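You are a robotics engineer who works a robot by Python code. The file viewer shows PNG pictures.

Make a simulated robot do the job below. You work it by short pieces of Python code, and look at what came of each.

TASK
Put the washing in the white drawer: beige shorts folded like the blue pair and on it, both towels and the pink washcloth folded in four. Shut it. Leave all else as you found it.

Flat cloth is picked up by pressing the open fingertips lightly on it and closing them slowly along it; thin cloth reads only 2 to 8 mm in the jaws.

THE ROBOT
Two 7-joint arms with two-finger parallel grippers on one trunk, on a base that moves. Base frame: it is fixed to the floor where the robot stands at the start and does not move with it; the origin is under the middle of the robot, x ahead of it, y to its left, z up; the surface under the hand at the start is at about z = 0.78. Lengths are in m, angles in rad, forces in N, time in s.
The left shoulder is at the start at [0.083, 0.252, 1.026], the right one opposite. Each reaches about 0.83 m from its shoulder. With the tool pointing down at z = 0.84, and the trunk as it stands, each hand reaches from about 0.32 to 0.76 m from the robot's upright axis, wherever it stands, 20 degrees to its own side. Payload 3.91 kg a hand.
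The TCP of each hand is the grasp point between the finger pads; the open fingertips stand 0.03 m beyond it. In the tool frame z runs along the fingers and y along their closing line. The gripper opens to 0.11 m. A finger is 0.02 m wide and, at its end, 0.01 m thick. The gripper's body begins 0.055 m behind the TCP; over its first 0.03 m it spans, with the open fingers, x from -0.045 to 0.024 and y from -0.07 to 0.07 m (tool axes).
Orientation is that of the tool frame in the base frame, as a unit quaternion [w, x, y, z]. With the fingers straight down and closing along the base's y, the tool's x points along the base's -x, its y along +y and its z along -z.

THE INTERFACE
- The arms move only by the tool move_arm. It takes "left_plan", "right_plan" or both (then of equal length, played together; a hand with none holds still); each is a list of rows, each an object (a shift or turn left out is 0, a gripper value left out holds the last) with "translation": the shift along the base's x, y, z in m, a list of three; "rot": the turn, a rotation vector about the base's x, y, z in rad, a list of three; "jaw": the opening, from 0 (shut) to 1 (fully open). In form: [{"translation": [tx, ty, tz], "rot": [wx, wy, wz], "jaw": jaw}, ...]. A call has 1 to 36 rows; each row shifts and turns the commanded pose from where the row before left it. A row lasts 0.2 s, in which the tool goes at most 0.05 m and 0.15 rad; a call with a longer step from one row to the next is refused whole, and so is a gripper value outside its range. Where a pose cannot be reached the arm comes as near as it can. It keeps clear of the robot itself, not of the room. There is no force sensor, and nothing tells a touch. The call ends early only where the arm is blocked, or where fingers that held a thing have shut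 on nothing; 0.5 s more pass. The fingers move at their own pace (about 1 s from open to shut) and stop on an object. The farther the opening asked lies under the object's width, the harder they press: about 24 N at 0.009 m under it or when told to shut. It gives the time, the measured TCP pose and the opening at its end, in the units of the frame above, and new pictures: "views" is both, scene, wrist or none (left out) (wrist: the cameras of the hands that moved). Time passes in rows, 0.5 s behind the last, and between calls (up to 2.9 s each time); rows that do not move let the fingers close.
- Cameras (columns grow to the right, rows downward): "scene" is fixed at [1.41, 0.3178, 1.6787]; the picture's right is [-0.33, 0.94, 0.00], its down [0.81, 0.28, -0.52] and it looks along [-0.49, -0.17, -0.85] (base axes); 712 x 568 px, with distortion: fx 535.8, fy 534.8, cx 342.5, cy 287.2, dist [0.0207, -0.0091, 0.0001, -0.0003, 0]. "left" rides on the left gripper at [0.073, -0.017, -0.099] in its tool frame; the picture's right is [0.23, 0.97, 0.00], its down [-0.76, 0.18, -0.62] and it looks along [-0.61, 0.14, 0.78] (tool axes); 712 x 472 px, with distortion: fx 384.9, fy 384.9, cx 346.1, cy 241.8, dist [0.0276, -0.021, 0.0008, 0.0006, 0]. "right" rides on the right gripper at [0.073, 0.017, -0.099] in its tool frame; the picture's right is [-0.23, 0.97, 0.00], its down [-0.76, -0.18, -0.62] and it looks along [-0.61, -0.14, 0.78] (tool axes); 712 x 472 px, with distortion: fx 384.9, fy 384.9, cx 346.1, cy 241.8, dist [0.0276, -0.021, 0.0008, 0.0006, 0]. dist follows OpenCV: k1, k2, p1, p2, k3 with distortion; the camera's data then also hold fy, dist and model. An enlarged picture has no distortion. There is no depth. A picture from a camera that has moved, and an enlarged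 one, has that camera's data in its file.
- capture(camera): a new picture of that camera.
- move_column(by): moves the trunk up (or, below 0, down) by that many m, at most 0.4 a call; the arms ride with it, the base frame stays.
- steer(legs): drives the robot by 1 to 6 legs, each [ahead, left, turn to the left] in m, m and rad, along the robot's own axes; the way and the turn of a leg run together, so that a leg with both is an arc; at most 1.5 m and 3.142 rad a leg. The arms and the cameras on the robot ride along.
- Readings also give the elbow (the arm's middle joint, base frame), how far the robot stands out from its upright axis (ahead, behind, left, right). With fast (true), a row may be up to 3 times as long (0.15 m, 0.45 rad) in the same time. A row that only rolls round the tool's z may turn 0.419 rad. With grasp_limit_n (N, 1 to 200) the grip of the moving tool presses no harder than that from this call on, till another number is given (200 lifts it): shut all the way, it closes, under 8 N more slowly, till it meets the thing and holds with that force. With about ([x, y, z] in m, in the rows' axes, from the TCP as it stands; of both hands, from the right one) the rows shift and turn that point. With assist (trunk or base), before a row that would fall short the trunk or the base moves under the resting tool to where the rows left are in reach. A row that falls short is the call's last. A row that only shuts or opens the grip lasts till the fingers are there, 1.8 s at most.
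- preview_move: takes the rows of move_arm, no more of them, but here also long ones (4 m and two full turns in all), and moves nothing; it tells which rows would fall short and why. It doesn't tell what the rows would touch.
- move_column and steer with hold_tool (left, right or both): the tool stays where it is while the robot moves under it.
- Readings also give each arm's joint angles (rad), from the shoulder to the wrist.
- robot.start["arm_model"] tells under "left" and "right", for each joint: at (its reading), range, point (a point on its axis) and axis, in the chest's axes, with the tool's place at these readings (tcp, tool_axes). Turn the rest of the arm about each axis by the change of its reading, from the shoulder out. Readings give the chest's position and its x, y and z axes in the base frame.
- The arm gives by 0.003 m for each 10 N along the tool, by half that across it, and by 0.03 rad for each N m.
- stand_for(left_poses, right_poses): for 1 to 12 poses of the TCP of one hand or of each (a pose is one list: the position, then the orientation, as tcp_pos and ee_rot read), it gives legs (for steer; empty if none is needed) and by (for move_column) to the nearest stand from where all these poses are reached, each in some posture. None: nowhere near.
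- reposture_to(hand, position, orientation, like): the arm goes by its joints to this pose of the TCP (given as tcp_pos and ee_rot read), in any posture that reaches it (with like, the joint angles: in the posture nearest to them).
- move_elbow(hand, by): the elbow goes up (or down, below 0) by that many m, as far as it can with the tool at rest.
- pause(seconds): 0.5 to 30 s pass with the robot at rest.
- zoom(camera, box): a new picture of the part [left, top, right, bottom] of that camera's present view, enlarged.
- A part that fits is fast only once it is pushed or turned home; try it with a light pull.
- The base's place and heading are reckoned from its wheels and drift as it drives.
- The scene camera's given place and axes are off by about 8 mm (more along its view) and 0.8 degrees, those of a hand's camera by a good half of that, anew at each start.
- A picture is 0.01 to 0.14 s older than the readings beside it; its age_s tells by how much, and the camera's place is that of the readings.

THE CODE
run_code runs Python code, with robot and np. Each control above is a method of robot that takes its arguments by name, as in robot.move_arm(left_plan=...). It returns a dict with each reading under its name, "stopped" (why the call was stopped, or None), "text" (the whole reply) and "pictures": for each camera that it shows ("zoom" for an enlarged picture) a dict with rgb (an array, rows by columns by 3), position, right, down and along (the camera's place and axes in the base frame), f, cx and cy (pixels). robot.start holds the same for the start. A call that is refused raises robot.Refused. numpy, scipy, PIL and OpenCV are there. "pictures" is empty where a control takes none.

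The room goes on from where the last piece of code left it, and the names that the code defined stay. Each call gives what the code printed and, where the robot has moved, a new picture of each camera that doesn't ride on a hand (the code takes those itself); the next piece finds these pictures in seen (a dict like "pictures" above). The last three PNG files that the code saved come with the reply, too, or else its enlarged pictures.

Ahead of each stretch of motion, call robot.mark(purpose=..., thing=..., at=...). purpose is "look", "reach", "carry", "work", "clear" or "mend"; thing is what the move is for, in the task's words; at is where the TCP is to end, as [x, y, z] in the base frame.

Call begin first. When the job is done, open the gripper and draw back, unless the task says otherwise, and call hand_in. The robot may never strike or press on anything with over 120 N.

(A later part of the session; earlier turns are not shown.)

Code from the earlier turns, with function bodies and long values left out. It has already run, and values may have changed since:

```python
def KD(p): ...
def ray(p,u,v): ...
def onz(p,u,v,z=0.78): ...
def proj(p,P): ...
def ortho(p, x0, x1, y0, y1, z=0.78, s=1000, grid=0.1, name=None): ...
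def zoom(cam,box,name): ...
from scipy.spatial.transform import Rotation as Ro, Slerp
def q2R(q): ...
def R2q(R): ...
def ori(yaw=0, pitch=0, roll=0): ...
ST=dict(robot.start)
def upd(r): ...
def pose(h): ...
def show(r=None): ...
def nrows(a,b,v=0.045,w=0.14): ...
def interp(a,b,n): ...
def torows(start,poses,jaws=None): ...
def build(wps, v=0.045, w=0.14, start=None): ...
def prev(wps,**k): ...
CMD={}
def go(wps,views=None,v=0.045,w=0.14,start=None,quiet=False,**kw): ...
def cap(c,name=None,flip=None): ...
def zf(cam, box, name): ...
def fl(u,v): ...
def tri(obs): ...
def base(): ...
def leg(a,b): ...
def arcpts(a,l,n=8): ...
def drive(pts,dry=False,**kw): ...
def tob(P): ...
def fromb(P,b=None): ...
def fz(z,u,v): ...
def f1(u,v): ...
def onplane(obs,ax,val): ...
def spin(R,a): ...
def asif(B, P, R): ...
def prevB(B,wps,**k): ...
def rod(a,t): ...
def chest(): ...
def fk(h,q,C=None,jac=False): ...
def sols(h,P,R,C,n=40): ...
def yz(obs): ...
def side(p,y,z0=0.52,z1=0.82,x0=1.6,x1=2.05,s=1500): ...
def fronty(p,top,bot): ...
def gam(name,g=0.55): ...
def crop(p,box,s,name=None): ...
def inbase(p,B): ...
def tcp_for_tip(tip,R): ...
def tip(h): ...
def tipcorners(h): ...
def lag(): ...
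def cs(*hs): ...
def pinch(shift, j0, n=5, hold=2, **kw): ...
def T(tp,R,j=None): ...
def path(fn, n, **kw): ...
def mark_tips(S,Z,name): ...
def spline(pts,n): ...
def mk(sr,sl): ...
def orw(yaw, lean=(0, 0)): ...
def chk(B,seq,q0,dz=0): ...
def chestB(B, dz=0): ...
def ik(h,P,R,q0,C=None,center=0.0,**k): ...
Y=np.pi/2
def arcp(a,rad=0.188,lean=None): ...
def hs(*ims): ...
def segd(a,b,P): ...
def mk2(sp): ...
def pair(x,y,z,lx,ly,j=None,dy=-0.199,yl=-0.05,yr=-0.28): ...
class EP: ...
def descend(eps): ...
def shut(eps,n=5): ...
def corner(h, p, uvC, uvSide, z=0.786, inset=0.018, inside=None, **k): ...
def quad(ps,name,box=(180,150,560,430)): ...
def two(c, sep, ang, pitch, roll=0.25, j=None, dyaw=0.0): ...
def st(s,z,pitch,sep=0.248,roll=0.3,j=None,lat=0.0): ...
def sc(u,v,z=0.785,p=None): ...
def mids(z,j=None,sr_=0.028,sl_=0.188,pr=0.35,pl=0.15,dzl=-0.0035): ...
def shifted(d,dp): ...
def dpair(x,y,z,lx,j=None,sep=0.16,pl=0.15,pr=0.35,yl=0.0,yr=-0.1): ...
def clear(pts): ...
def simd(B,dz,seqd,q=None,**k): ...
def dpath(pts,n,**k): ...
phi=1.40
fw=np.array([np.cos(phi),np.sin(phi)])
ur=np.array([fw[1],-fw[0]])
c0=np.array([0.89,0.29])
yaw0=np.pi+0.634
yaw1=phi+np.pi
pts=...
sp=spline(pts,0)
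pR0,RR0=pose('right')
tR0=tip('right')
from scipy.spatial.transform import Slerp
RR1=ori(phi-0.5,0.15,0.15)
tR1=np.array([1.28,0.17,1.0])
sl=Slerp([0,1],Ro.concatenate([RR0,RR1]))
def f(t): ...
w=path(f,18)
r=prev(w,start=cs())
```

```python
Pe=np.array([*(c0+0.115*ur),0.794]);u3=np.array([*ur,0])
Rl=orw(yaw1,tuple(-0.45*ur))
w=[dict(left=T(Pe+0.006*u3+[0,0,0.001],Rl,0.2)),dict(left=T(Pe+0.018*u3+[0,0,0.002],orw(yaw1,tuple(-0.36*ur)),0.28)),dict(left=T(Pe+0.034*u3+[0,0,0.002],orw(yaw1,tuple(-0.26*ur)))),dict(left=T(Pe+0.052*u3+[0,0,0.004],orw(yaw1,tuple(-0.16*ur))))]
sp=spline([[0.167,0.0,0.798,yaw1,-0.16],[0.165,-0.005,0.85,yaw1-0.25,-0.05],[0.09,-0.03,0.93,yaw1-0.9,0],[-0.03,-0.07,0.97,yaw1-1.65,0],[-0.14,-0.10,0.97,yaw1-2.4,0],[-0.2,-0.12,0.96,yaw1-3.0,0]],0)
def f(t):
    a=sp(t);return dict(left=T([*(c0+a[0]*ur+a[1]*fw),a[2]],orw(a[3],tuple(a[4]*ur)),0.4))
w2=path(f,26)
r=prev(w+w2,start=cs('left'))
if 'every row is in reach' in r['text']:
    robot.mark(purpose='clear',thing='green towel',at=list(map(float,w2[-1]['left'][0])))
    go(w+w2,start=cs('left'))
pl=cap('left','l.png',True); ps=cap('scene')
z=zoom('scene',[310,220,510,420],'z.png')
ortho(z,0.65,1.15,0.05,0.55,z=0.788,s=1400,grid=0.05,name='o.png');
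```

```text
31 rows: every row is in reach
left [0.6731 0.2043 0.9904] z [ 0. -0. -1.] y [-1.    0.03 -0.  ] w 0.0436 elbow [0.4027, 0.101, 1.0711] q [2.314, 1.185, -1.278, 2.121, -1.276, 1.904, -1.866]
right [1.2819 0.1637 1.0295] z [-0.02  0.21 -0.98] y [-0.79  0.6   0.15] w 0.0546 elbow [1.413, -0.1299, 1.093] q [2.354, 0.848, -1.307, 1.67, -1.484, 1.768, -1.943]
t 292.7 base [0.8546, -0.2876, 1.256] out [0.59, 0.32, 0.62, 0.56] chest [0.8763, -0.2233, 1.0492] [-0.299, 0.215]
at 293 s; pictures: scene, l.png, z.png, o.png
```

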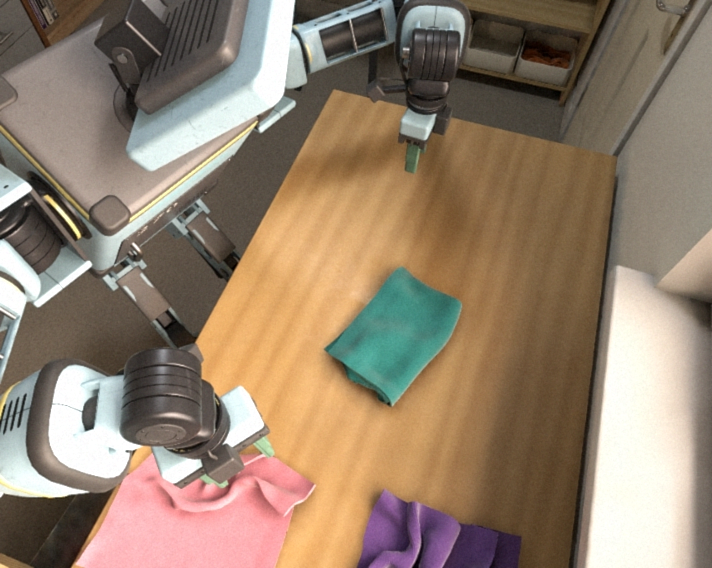

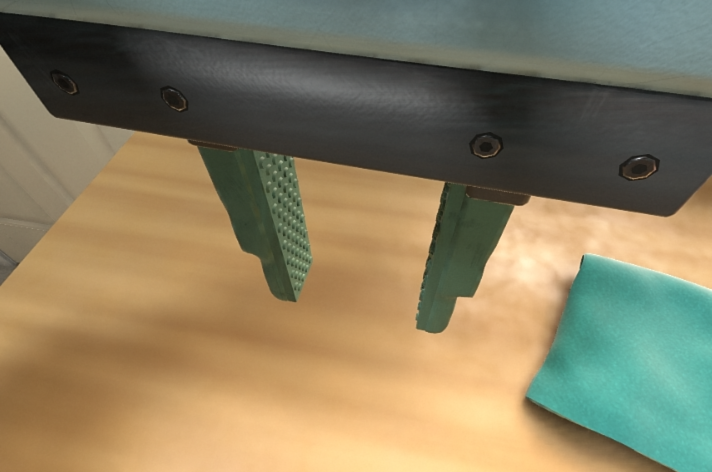

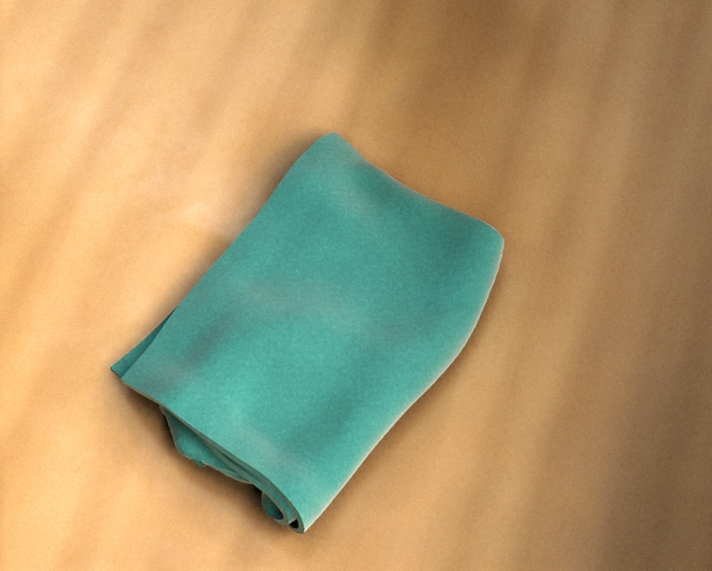

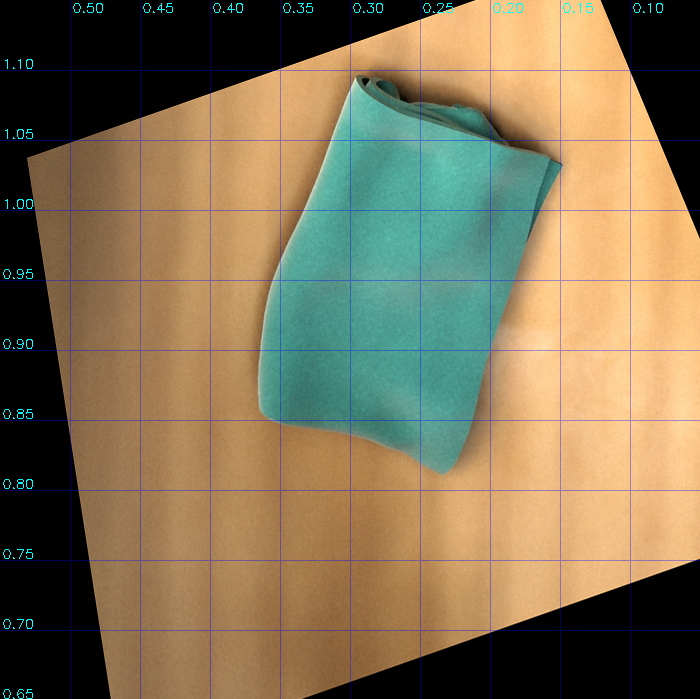

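```python
z=zoom('scene',[315,325,410,415],'z.png');gam('z.png')
z2=zf('left',[490,230,712,472],'z2.png')
```

```text
at 293 s; pictures: z.png, z2.png
```

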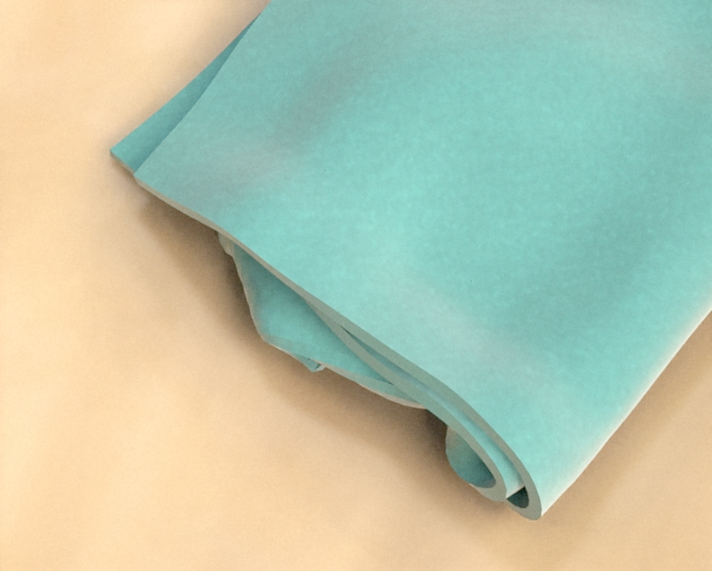

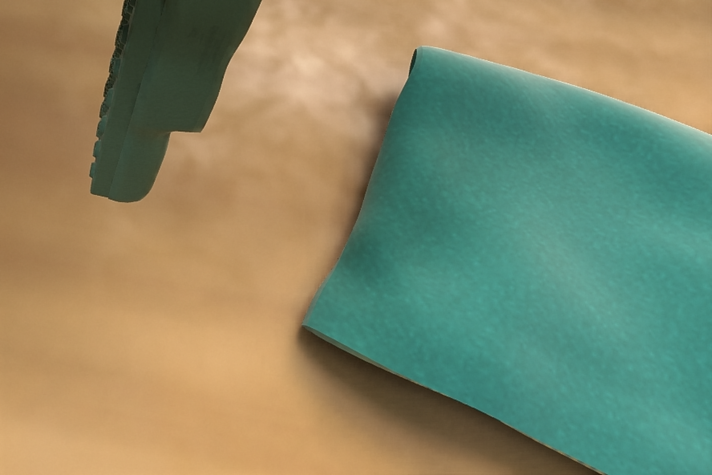

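```python
A=np.array([0.805,0.244]);B=np.array([1.03,0.169]);a0=np.arctan2(*(B-A)[::-1]);print(a0+Y)
f0=np.array([-np.sin(a0),np.cos(a0)])
eL=EP('left',A+0.012*f0,a0,g=0.034,t=0.006);eR=EP('right',B+0.014*f0,a0+np.pi,g=0.034,t=0.006)
def bk(t,dp): return (t[0]+np.array(dp),)+tuple(t[1:])
w=[dict(left=bk(eL.hover(0.12),[*(-0.02*f0),0]),right=bk(eR.hover(0.12),[*(-0.02*f0),0]))]
r=prev(w,start=cs())
robot.mark(purpose='mend',thing='green towel',at=list(map(float,eL.down()[0])))
go(w,start=cs(),quiet=True)
pl1=cap('left','l.png',True); pr1=cap('right','r.png',True)
```

```text
1.2490457723982544
7 rows: every row is in reach
at 295 s; pictures: scene, l.png, r.png
```

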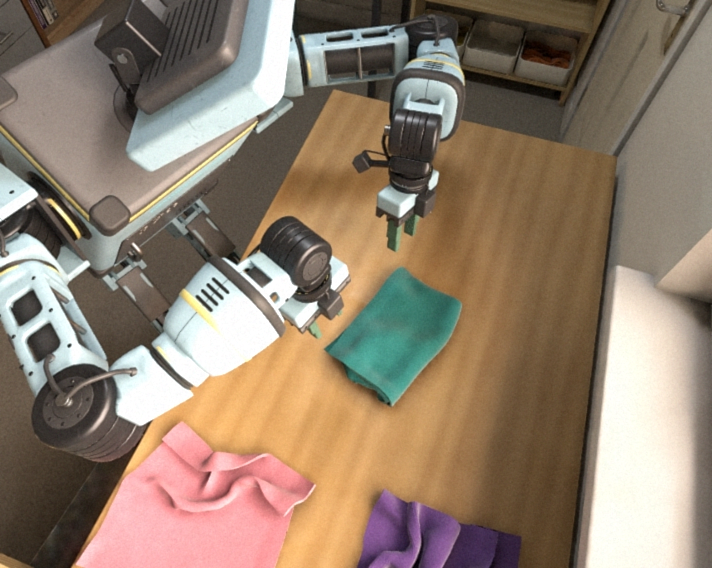

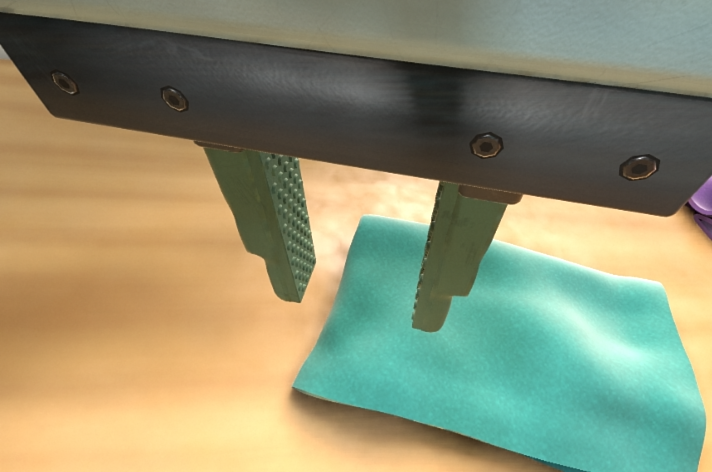

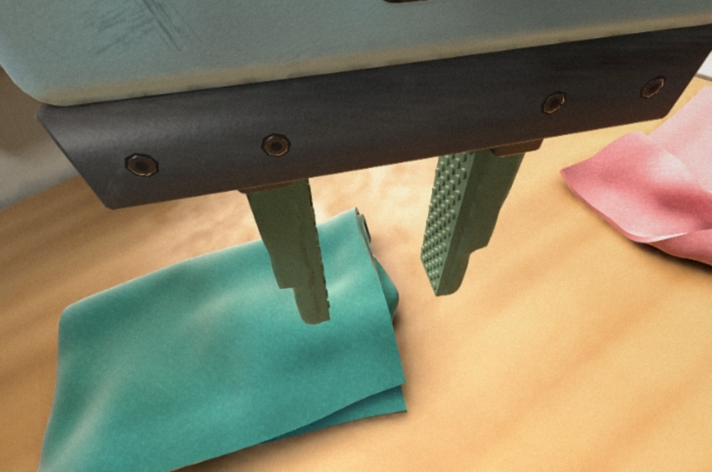

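```python
print(tri([(pl,*fl(526,397)),(pl1,*fl(292,387))]))
for zz in (0.79,0.80,0.81): print(zz,onz(pr1,*fl(403,384),zz).round(4),onz(pr1,*fl(407,411),zz).round(4))
go([dict(left=eL.hover(0.05),right=eR.hover(0.05))],start=cs(),quiet=True)
pl2=cap('left','l.png',True); pr2=cap('right','r.png',True)
```

```text
(array([0.7901427 , 0.23436004, 0.78681099]), [0.0007, 0.0007])
0.79 [1.0231 0.1685 0.79  ] [1.016  0.1546 0.79  ]
0.8 [1.0216 0.165  0.8   ] [1.0148 0.1517 0.8   ]
0.81 [1.0201 0.1615 0.81  ] [1.0136 0.1489 0.81  ]
at 296 s; pictures: scene, l.png, r.png
```

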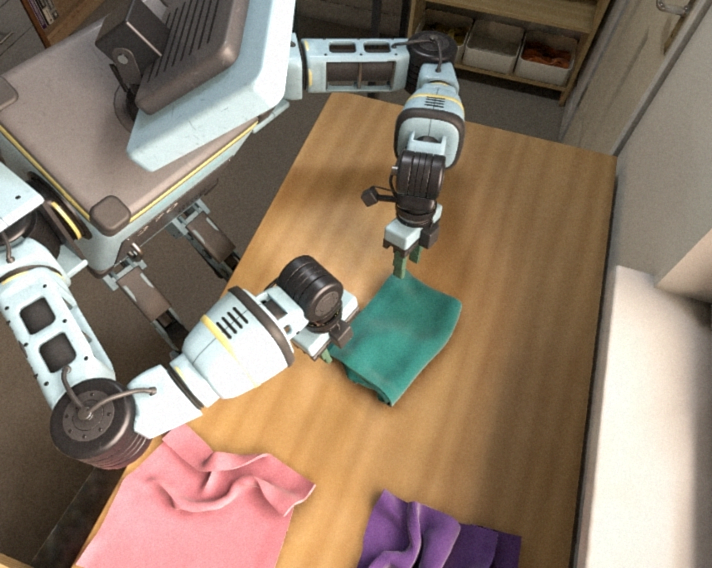

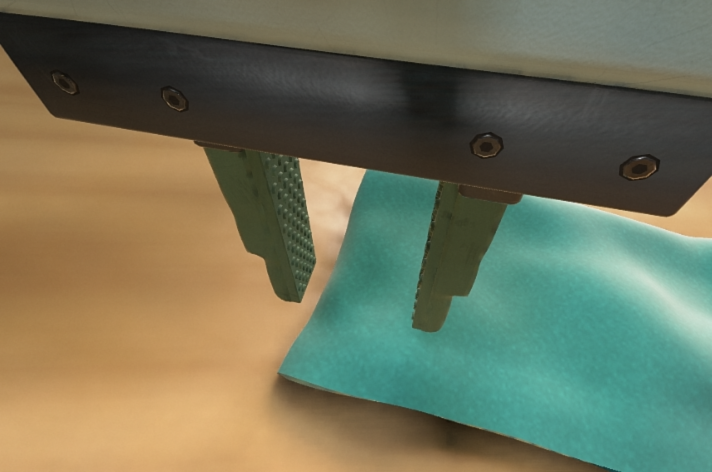

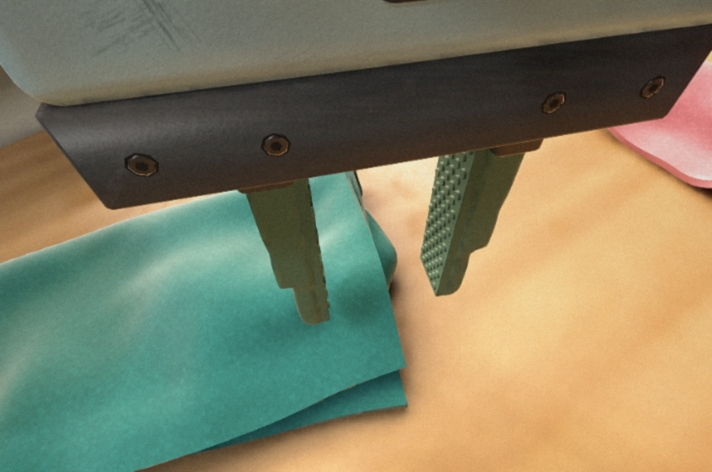

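```python
print(tri([(pl,*fl(526,397)),(pl1,*fl(292,387)),(pl2,*fl(278,374))]))
print(tri([(pr1,*fl(403,384)),(pr2,*fl(404,369))]),tri([(pr1,*fl(407,411)),(pr2,*fl(408,405))]))
for uv in [(278,374),(312,315),(440,416),(448,432)]: print(uv,onz(pl2,*fl(*uv),0.792).round(4))
for uv in [(404,369),(390,300),(408,405),(398,262),(393,284)]: print(uv,onz(pr2,*fl(*uv),0.792).round(4))
zf('left',[250,300,500,472],'z.png');gam('z.png')
```

```text
(array([0.79007777, 0.23434105, 0.78710031]), [0.0008, 0.0006, 0.0002])
(array([1.02332873, 0.16885629, 0.78874081]), [0.0001, 0.0001]) (array([1.01380382, 0.150102  , 0.80633279]), [0.0003, 0.0003])
(278, 374) [0.7902 0.2326 0.792 ]
(312, 315) [0.8042 0.2602 0.792 ]
(440, 416) [0.8574 0.2133 0.792 ]
(448, 432) [0.8594 0.2071 0.792 ]
(404, 369) [1.0228 0.1676 0.792 ]
(390, 300) [1.0375 0.1999 0.792 ]
(408, 405) [1.0154 0.1546 0.792 ]
(398, 262) [1.0543 0.2168 0.792 ]
(393, 284) [1.0441 0.2068 0.792 ]
at 296 s; pictures: z.png
```

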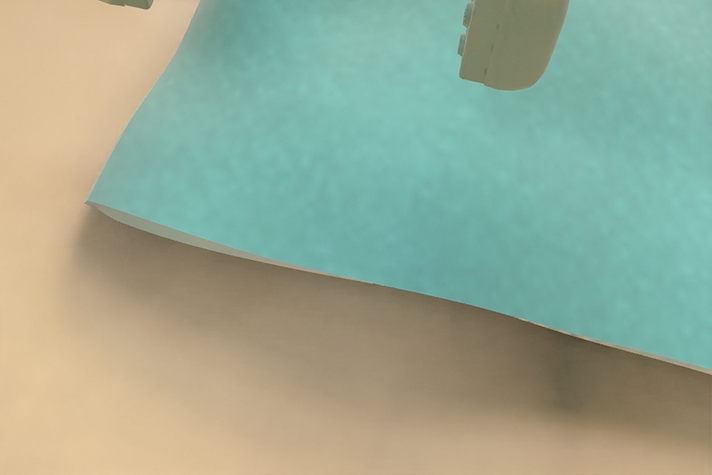

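```python
A=np.array([0.7902,0.2338]);B=np.array([1.0233,0.1689])
eL=EP('left',A+0.013*np.array([0.45,0.89]),-0.36,g=0.032,t=0.006,out=0.008);eR=EP('right',B+0.010*np.array([0.41,0.91]),np.pi-0.38,g=0.032,t=0.006,out=0.008)
descend([eL,eR]);print(lag())
shut([eL,eR])
pl=cap('left','l.png',True); pr=cap('right','r.png',True)
```

```text
{'right': [1.1, 1.0, 2.8], 'left': [0.6, -1.4, 2.6]}
{'left': 0.0068, 'right': 0.0082} {'right': [1.7, -0.3, 2.1], 'left': [-0.1, -1.3, 1.6]}
at 298 s; pictures: scene, l.png, r.png
```

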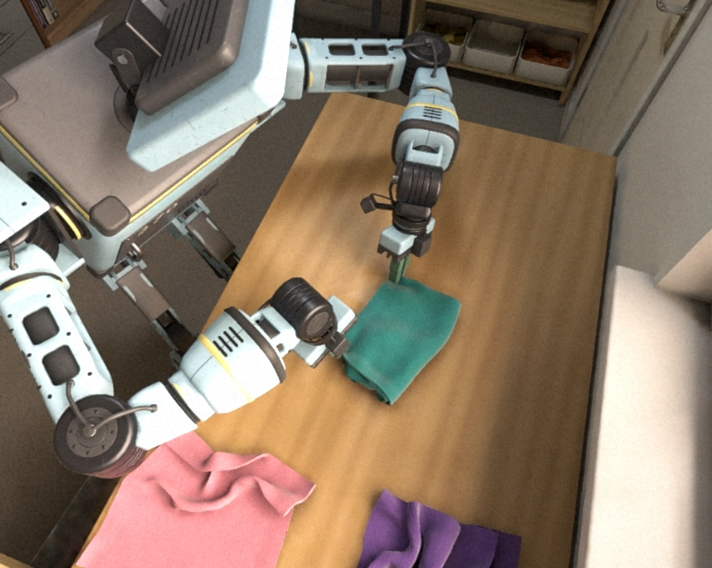

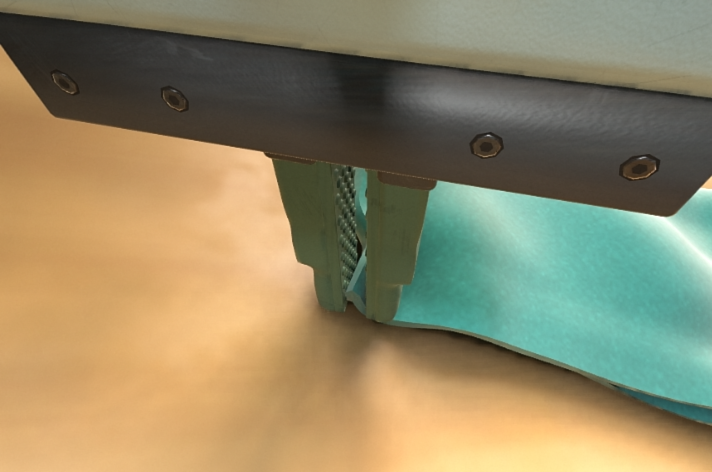

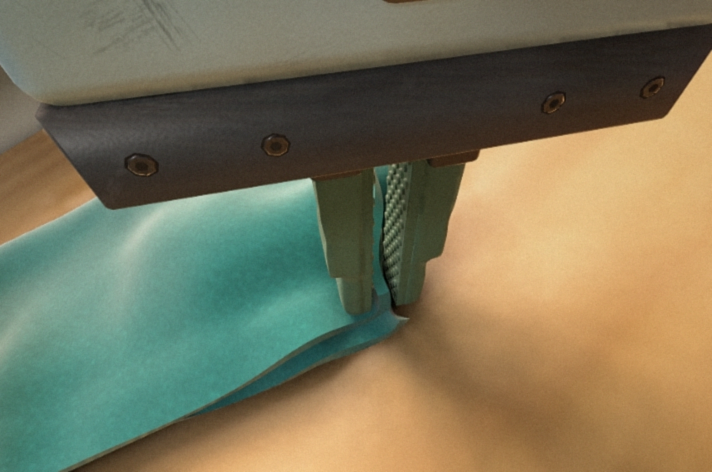

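```python
tL,tR=tip('left'),tip('right');print(tL,tR,np.linalg.norm(tL-tR))
cc=(tL+tR)/2;sep0=np.linalg.norm(tL-tR);phi=np.arctan2(*(tR-tL)[1::-1])+Y;fw=np.array([np.cos(phi),np.sin(phi)]);O=cc[:2].copy();print(phi,O)
robot.mark(purpose='mend',thing='green towel',at=[*map(float,O+0.1*fw),1.13])
go([st(0.004,0.81,0.12,sep0,0.42),st(0.02,0.85,0.15,sep0,0.38)],start=cs(),quiet=True,v=0.03)
print(ST['left_width'],ST['right_width'])
pl=cap('left','l.png',True); pr=cap('right','r.png',True);z=zoom('scene',[310,240,490,420],'z.png')
```

```text
[0.82197222 0.23439268 0.78741119] [1.00341645 0.18808132 0.78940551] 0.18727179705195784
1.3208943780807025 [0.91269434 0.211237  ]
0.006 0.0056
at 300 s; pictures: scene, l.png, r.png, z.png
```

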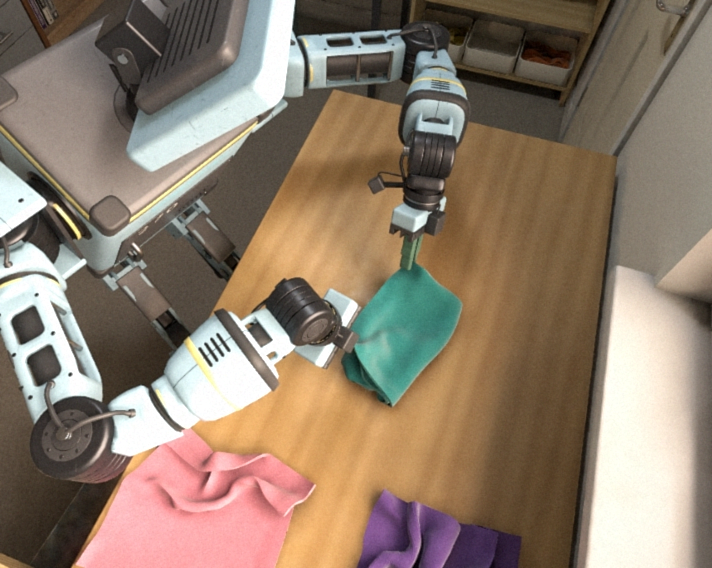

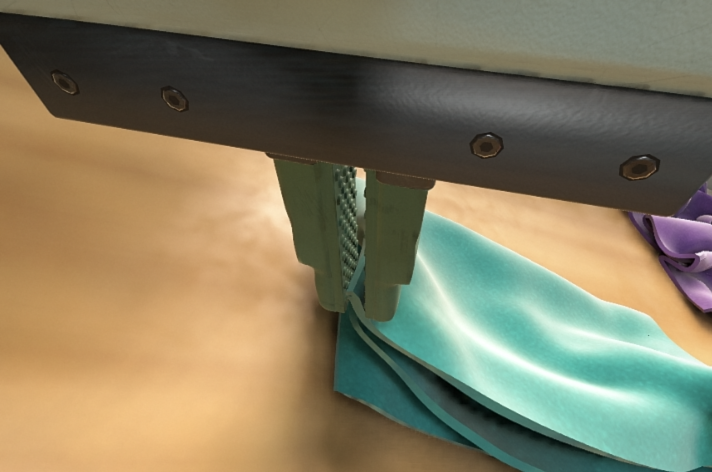

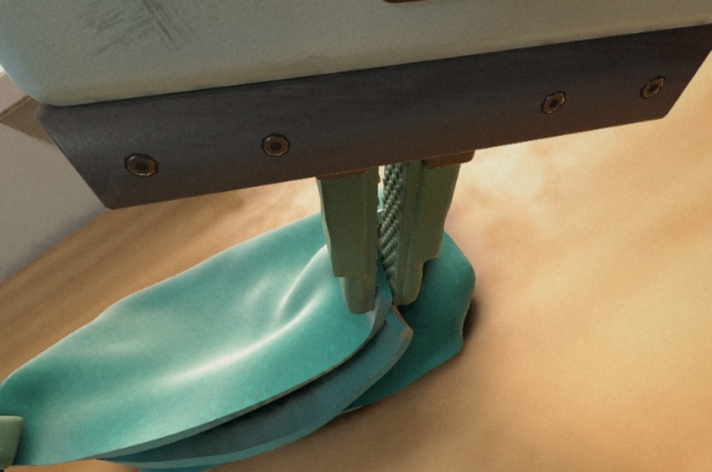

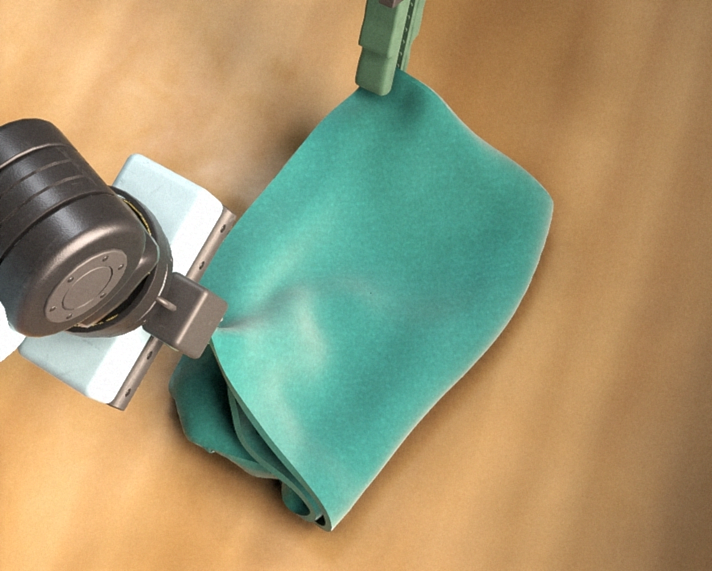

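```python
SEP=0.198
w=[st(0.06,0.92,0.12,0.195,0.35),st(0.08,1.0,0.1,SEP,0.3),st(0.06,1.08,0.1,SEP,0.3),st(0.04,1.13,0.1,SEP,0.3)]
r=prev(w,start=cs())
if 'every row is in reach' in r['text']:
    go(w,start=cs())
pl=cap('left','l.png',True); pr=cap('right','r.png',True);z=zoom('scene',[300,170,520,390],'z.png')
```

```text
8 rows: every row is in reach
left [0.818  0.2723 1.1597] z [ 0.31  0.02 -0.95] y [-0.92  0.27 -0.29] w 0.006 elbow [0.537, 0.165, 1.154] q [2.555, 0.688, -1.206, 1.473, -1.185, 1.888, -2.119]
right [1.0277 0.221  1.1591] z [-0.26  0.17 -0.95] y [-0.93  0.21  0.29] w 0.0056 elbow [1.2493, -0.007, 1.174] q [2.55, 0.195, -1.192, 1.196, -1.285, 1.805, -2.053]
t 301.8 base [0.8546, -0.2875, 1.256] out [0.58, 0.32, 0.52, 0.37] chest [0.8763, -0.2229, 1.0488] [-0.299, 0.215]
at 303 s; pictures: scene, l.png, r.png, z.png
```

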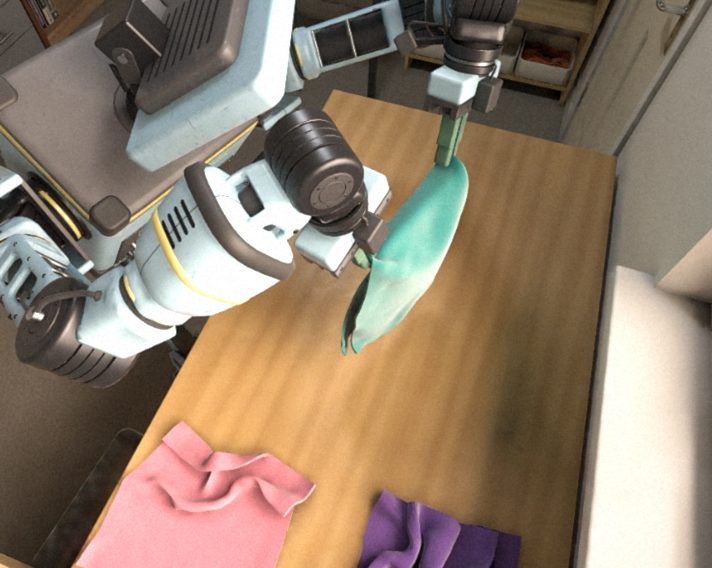

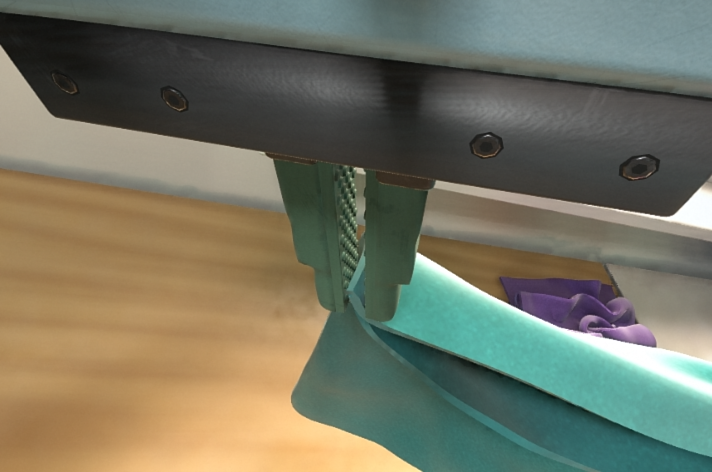

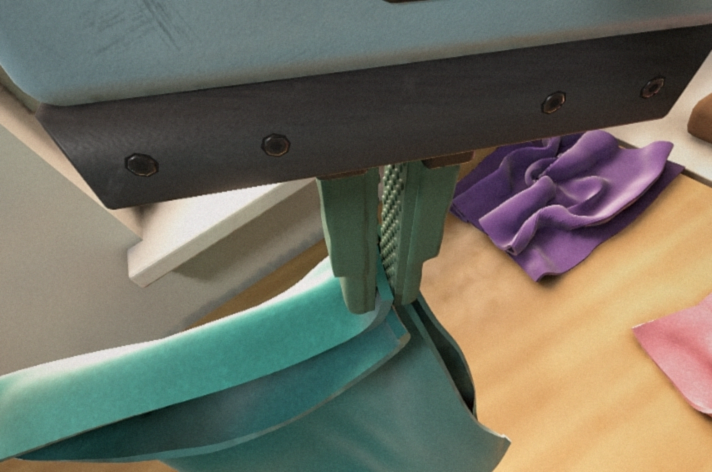

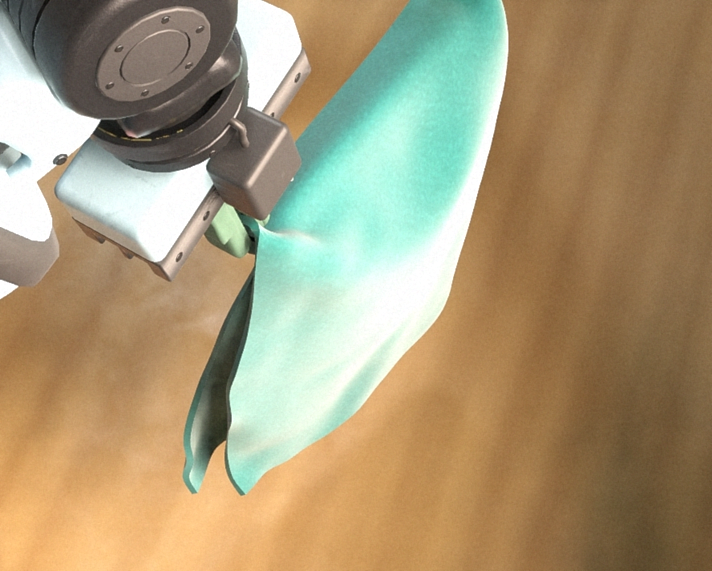

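```python
off=np.array([-0.02,0.007,0])
def sc(p):
    q=dict(p);q['position']=np.array(p['position'])+off;return q
def SL(P): 
    d=np.array(P)[:2]-O;return np.round([d@fw,d@np.array([-fw[1],fw[0]]),P[2]],3)
zs=sc(z)
a=tri([(zs,195,492),(pr,*fl(510,439))]);print(a,SL(a[0]))
a=tri([(zs,440,315),(pl,*fl(292,405))]);print(a,SL(a[0]))
a=tri([(zs,243,494),(pr,*fl(474,410))]);print(a,SL(a[0]))
print(SL(tip('left')),SL(tip('right')))
zf('right',[380,280,560,472],'z2.png');gam('z2.png')
```

```text
(array([1.05445642, 0.20953771, 0.86651322]), [0.0061, 0.0061]) [ 0.033 -0.138  0.867]
(array([0.84691752, 0.32213799, 0.8209755 ]), [0.0083, 0.0083]) [0.091 0.091 0.821]
(array([1.04412483, 0.2409699 , 0.86556492]), [0.0034, 0.0034]) [ 0.061 -0.12   0.866]
[0.039 0.098 1.131] [ 0.041 -0.1    1.131]
at 306 s; pictures: z2.png
```

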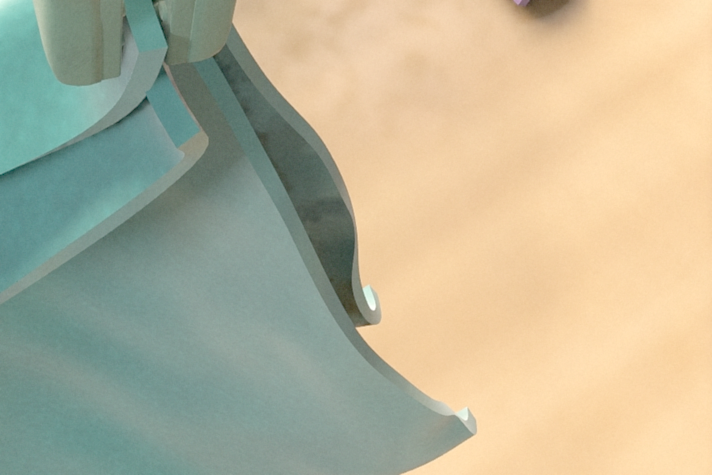

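```python
pts=[[0.04,1.13,0.1],[0.005,1.10,0.1],[0.02,1.065,0.1],[0.075,1.03,0.1],[0.125,0.995,0.1],[0.17,0.955,0.1],[0.195,0.925,0.1],[0.165,0.915,0.1],[0.125,0.892,0.1],[0.095,0.862,0.1],[0.08,0.838,0.1]]
sp=spline(pts,0)
w=path(lambda t:st(*sp(t),SEP,0.3),22)
r=prev(w,start=cs())
if 'every row is in reach' in r['text']:
    robot.mark(purpose='work',thing='green towel',at=[*map(float,O+0.07*fw),0.83])
    go(w,start=cs(),quiet=True)
pl=cap('left','l.png',True); pr=cap('right','r.png',True);z=zoom('scene',[320,240,500,420],'z.png')
```

```text
22 rows: every row is in reach
at 313 s; pictures: scene, l.png, r.png, z.png
```

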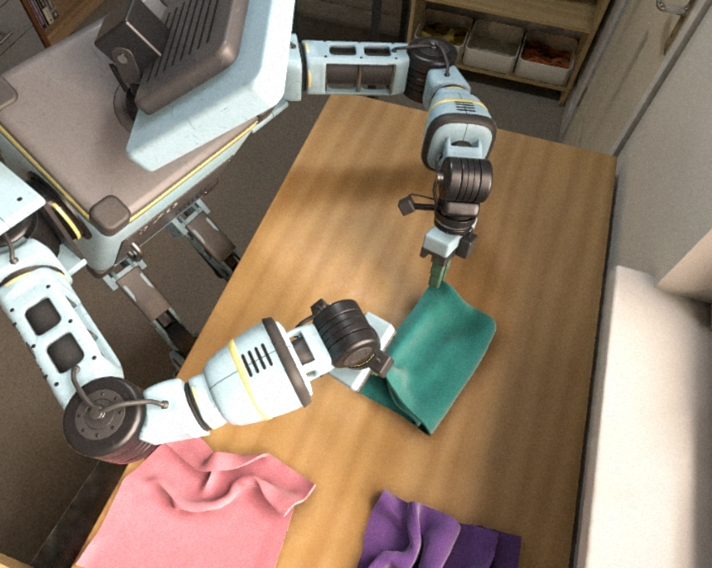

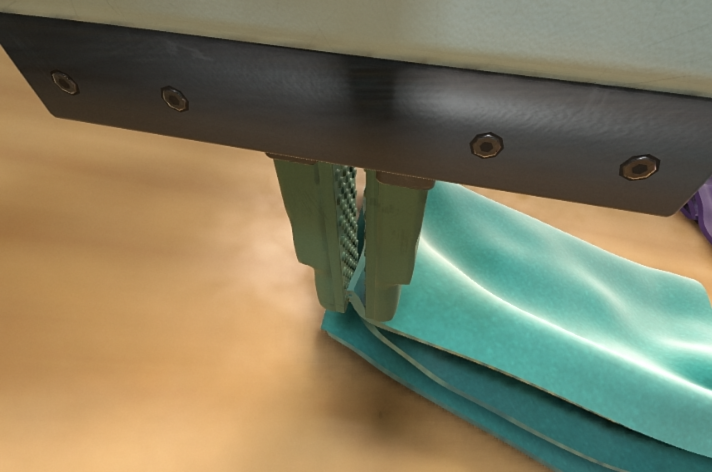

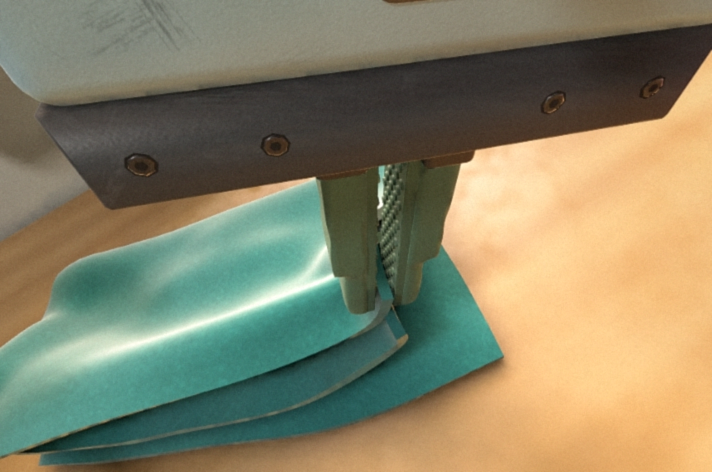

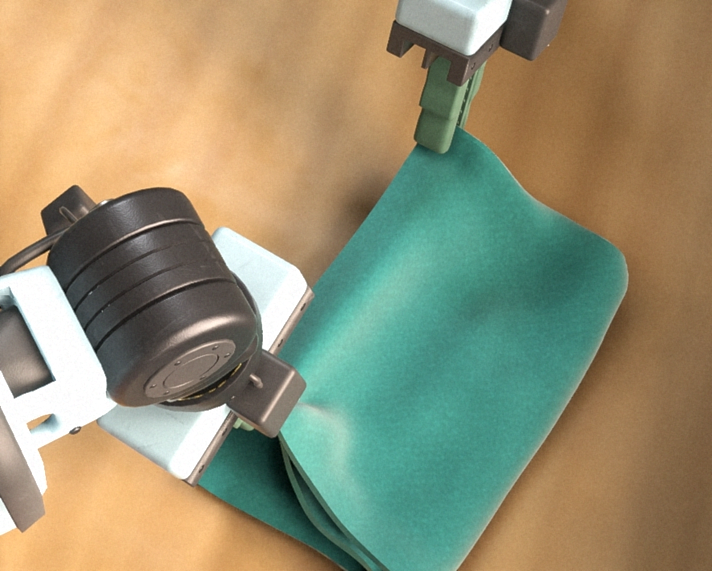

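```python
for uv in [(321,327),(450,412),(520,455)]: print('L',SL(onz(pl,*fl(*uv),0.786)))
for uv in [(504,357),(443,247),(400,403),(250,440),(45,463)]: print('R',SL(onz(pr,*fl(*uv),0.787)))
zs=sc(z)
for uv in [(628,275),(550,435),(470,555)]: print('fold',SL(onz(zs,*uv,0.795)))
print(SL(tip('left')),SL(tip('right')))
zf('right',[380,240,560,420],'z2.png');gam('z2.png')
z=zoom('scene',[350,360,460,460],'z.png');gam('z.png')
```

```text
L [0.084 0.105 0.786]
L [0.065 0.035 0.786]
L [ 0.056 -0.002  0.786]
R [ 0.056 -0.142  0.787]
R [ 0.122 -0.138  0.787]
R [ 0.052 -0.094  0.787]
R [ 0.058 -0.022  0.787]
R [0.08  0.098 0.787]
fold [0.212 0.1   0.795]
fold [ 0.219 -0.014  0.795]
fold [ 0.214 -0.099  0.795]
[0.079 0.098 0.839] [ 0.081 -0.1    0.839]
at 313 s; pictures: z2.png, z.png
```

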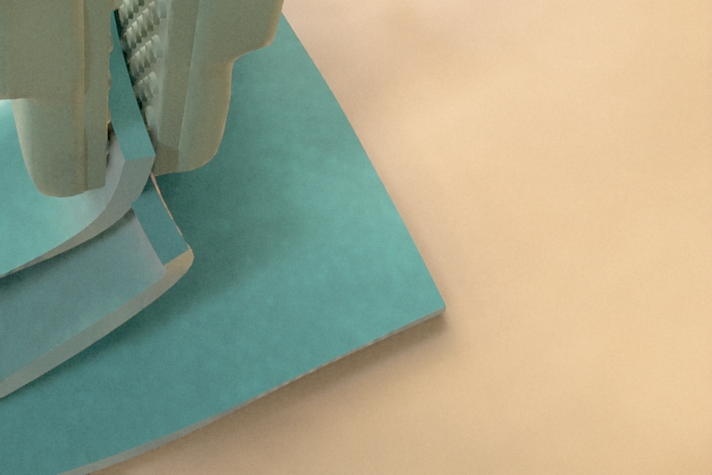

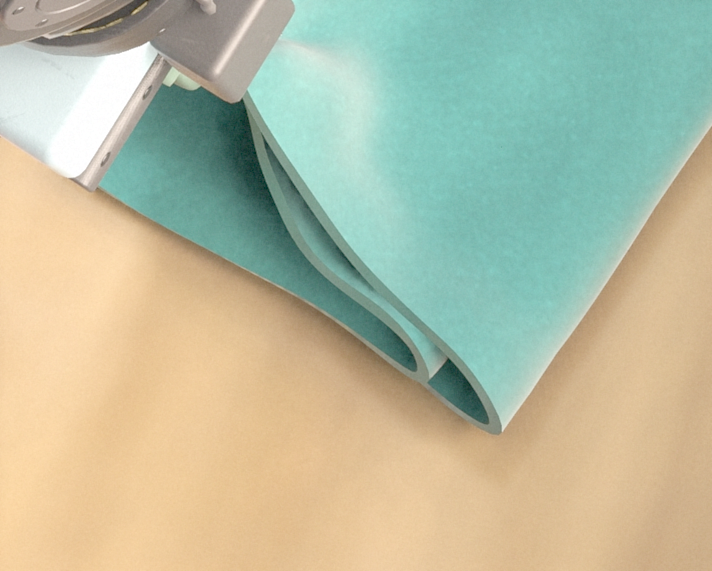

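```python
lt=np.array([-fw[1],fw[0]])
def PP(s,l,z): return np.array([*(O+s*fw+l*lt),z])
def duo(L,R,pitch=0.1,roll=0.3,j=None,ang=None):
    ang=phi if ang is None else ang
    return dict(left=T(PP(*L),ori(ang,pitch,-roll),j),right=T(PP(*R),ori(ang,pitch,roll),j))
w=[dict(duo((0.088,0.087,0.815),(0.076,-0.108,0.816),roll=0.35,ang=phi-0.05),v=0.02),dict(duo((0.094,0.080,0.796),(0.074,-0.113,0.798),roll=0.4,ang=phi-0.1),v=0.015),
   duo((0.094,0.084,0.797),(0.074,-0.117,0.799),roll=0.36,j=0.17,ang=phi-0.1),
   duo((0.095,0.096,0.798),(0.073,-0.129,0.80),roll=0.28,j=0.24,ang=phi-0.1),
   duo((0.097,0.112,0.799),(0.071,-0.145,0.801),roll=0.2,ang=phi-0.1),
   duo((0.099,0.128,0.803),(0.069,-0.161,0.805),roll=0.12,ang=phi-0.1),
   duo((0.085,0.145,0.85),(0.055,-0.178,0.85),roll=0.05,ang=phi-0.1,j=0.4),
   duo((0.04,0.17,0.92),(0.0,-0.24,0.92),roll=0.0,ang=phi-0.1)]
r=prev(w,start=cs())
if 'every row is in reach' in r['text']:
    go(w,start=cs(),quiet=True)
pl=cap('left','l.png',True); pr=cap('right','r.png',True);z=zoom('scene',[330,260,520,450],'z.png')
```

```text
13 rows: every row is in reach
at 316 s; pictures: scene, l.png, r.png, z.png
```

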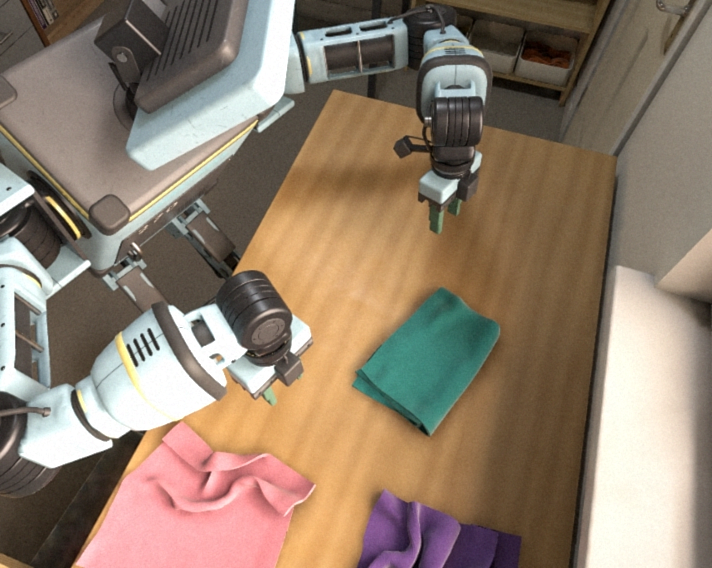

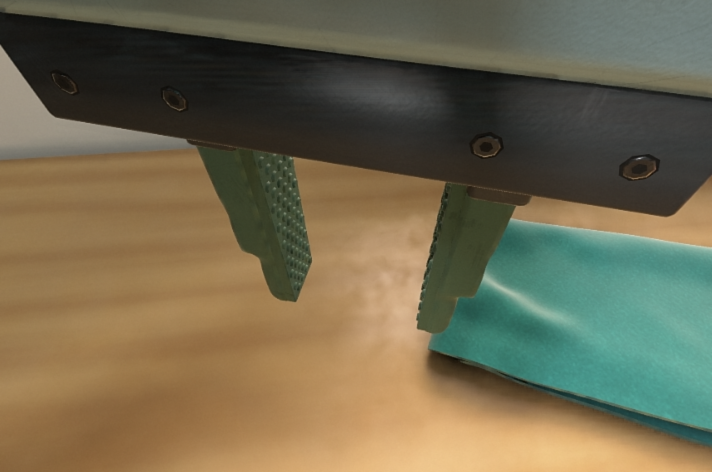

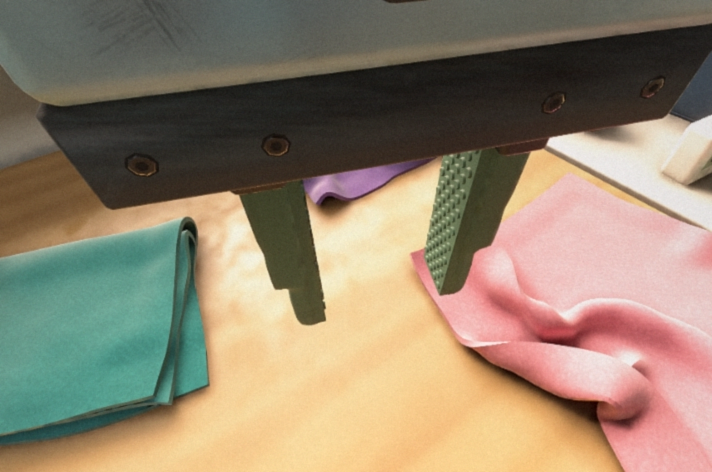

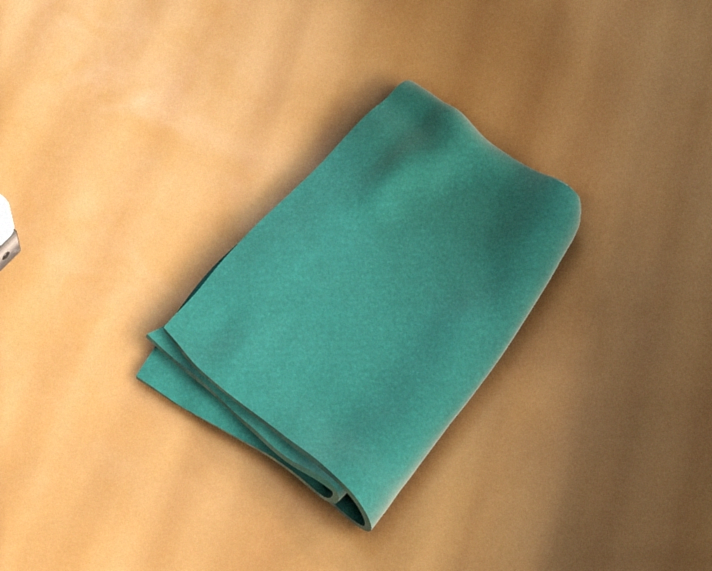

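```python
zf('right',[100,190,330,440],'z2.png');gam('z2.png')
zs=sc(z)
for n_,a,b in [('top corner',(165,326),(154,397)),('2nd',(147,335),(170,403)),('3rd',(137,377),(208,385)),('fold',(372,528),(190,218))]:
    t_=tri([(zs,*a),(pr,*fl(*b))]);print(n_,SL(t_[0]),t_[1])
for uv,zz in [((172,310),0.797),((181,315),0.792),((201,310),0.786)]: print(SL(onz(pr,*fl(*uv),zz)))
print(SL(onz(pl,*fl(430,347),0.79)))
z=zoom('scene',[345,355,440,445],'z.png');gam('z.png')
print([j['range'] for j in robot.start['arm_model']['left']['joints']] if 'joints' in robot.start['arm_model']['left'] else robot.start['arm_model']['left'].keys())
```

```text
top corner [ 0.05  -0.111  0.796] [0.0033, 0.0033]
2nd [ 0.044 -0.121  0.794] [0.0028, 0.0028]
3rd [ 0.052 -0.142  0.786] [0.0021, 0.0021]
fold [ 0.209 -0.143  0.797] [0.0026, 0.0026]
[ 0.112 -0.125  0.797]
[ 0.11  -0.13   0.792]
[ 0.114 -0.142  0.786]
[0.088 0.127 0.79 ]
dict_keys(['at', 'range', 'point', 'axis', 'slides', 'tcp', 'tool_axes'])
at 316 s; pictures: z2.png, z.png
```

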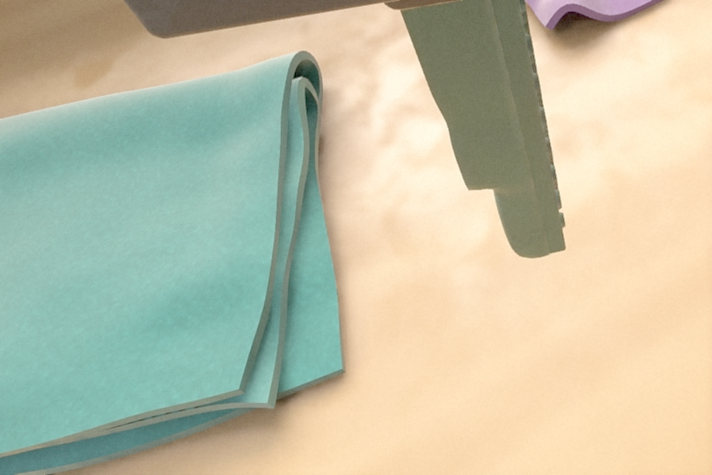

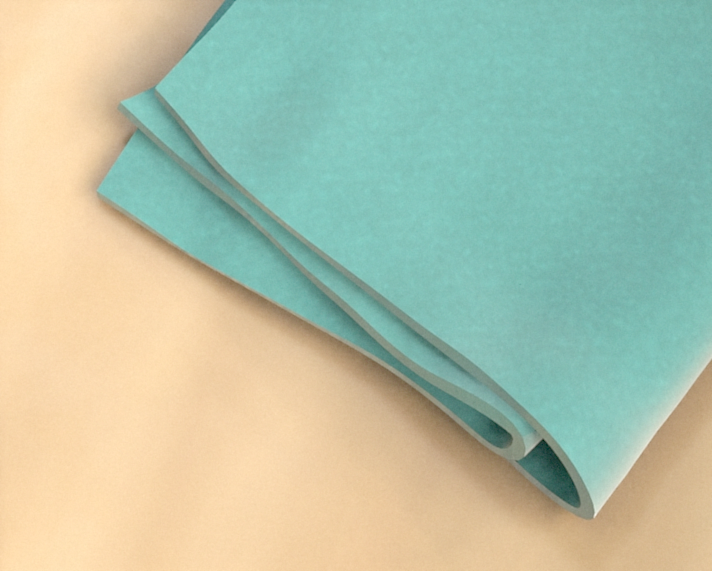

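```python
e=EP('left',PP(0.128,-0.143,0)[:2],phi+Y-0.05,g=0.06,t=0.011,out=0.008,pitch=0.05)
RRp=ori(phi-0.45,0.15,0.1)
hv=e.hover(0.035)
w=[dict(left=T(PP(0.11,-0.06,0.875),hv[1],e.w0/0.11),right=T(PP(-0.06,-0.40,0.98),RRp)),dict(left=hv,right=T(PP(-0.07,-0.42,0.99),RRp))]
r=prev(w,start=cs())
robot.mark(purpose='reach',thing='green towel',at=list(map(float,e.down()[0])))
if 'every row is in reach' in r['text']:
    go(w,start=cs(),quiet=True)
pl=cap('left','l.png',True)
for uv in [(400,300)]: pass
Pi=np.array([*e.E,0.786]);print(fl(*proj(pl,np.array([Pi]))[0]))
```

```text
8 rows: every row is in reach
(np.float64(433.9766880472195), np.float64(337.4079508854687))
at 318 s; pictures: scene, l.png
```

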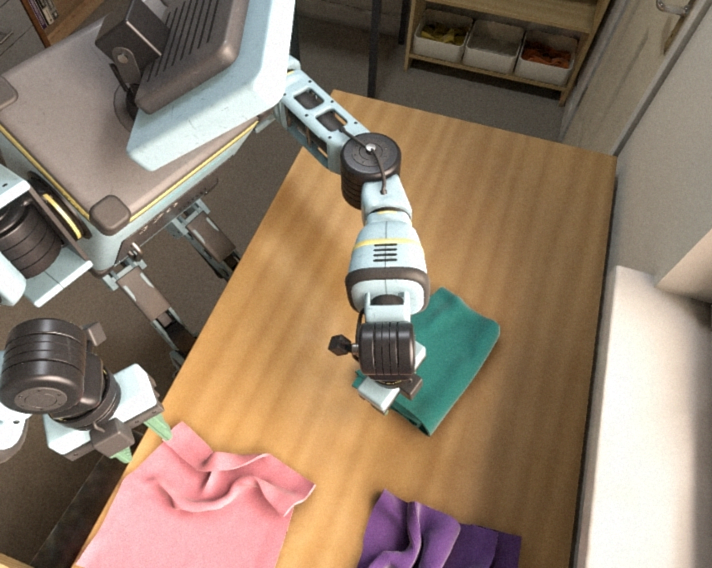

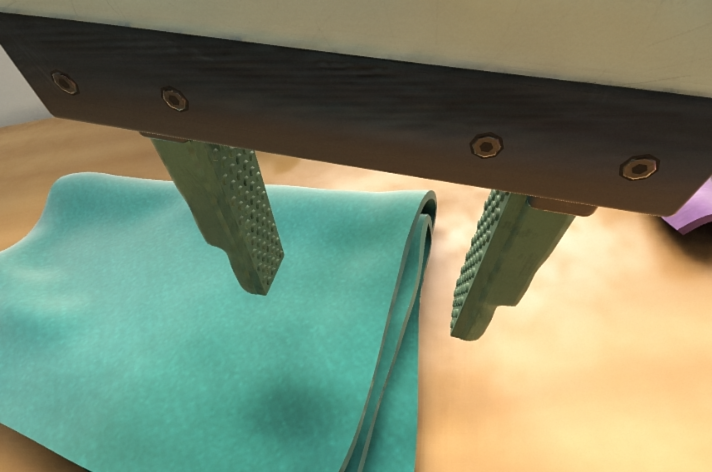

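```python
Ee=onz(pl,*fl(419,337),0.786);print(SL(Ee))
e=EP('left',Ee[:2],phi+Y-0.03,g=0.06,t=0.011,out=0.008,pitch=0.05,wend=0.012)
descend([e]);print(lag());shut([e],6)
pl=cap('left','l.png',True)
```

```text
[ 0.127 -0.137  0.786]
{'right': [1.3, 0.6, 0.4], 'left': [0.7, -1.3, 2.6]}
{'left': 0.0156} {'right': [1.4, 0.7, 0.3], 'left': [1.5, -1.8, 2.2]}
at 321 s; pictures: scene, l.png
```

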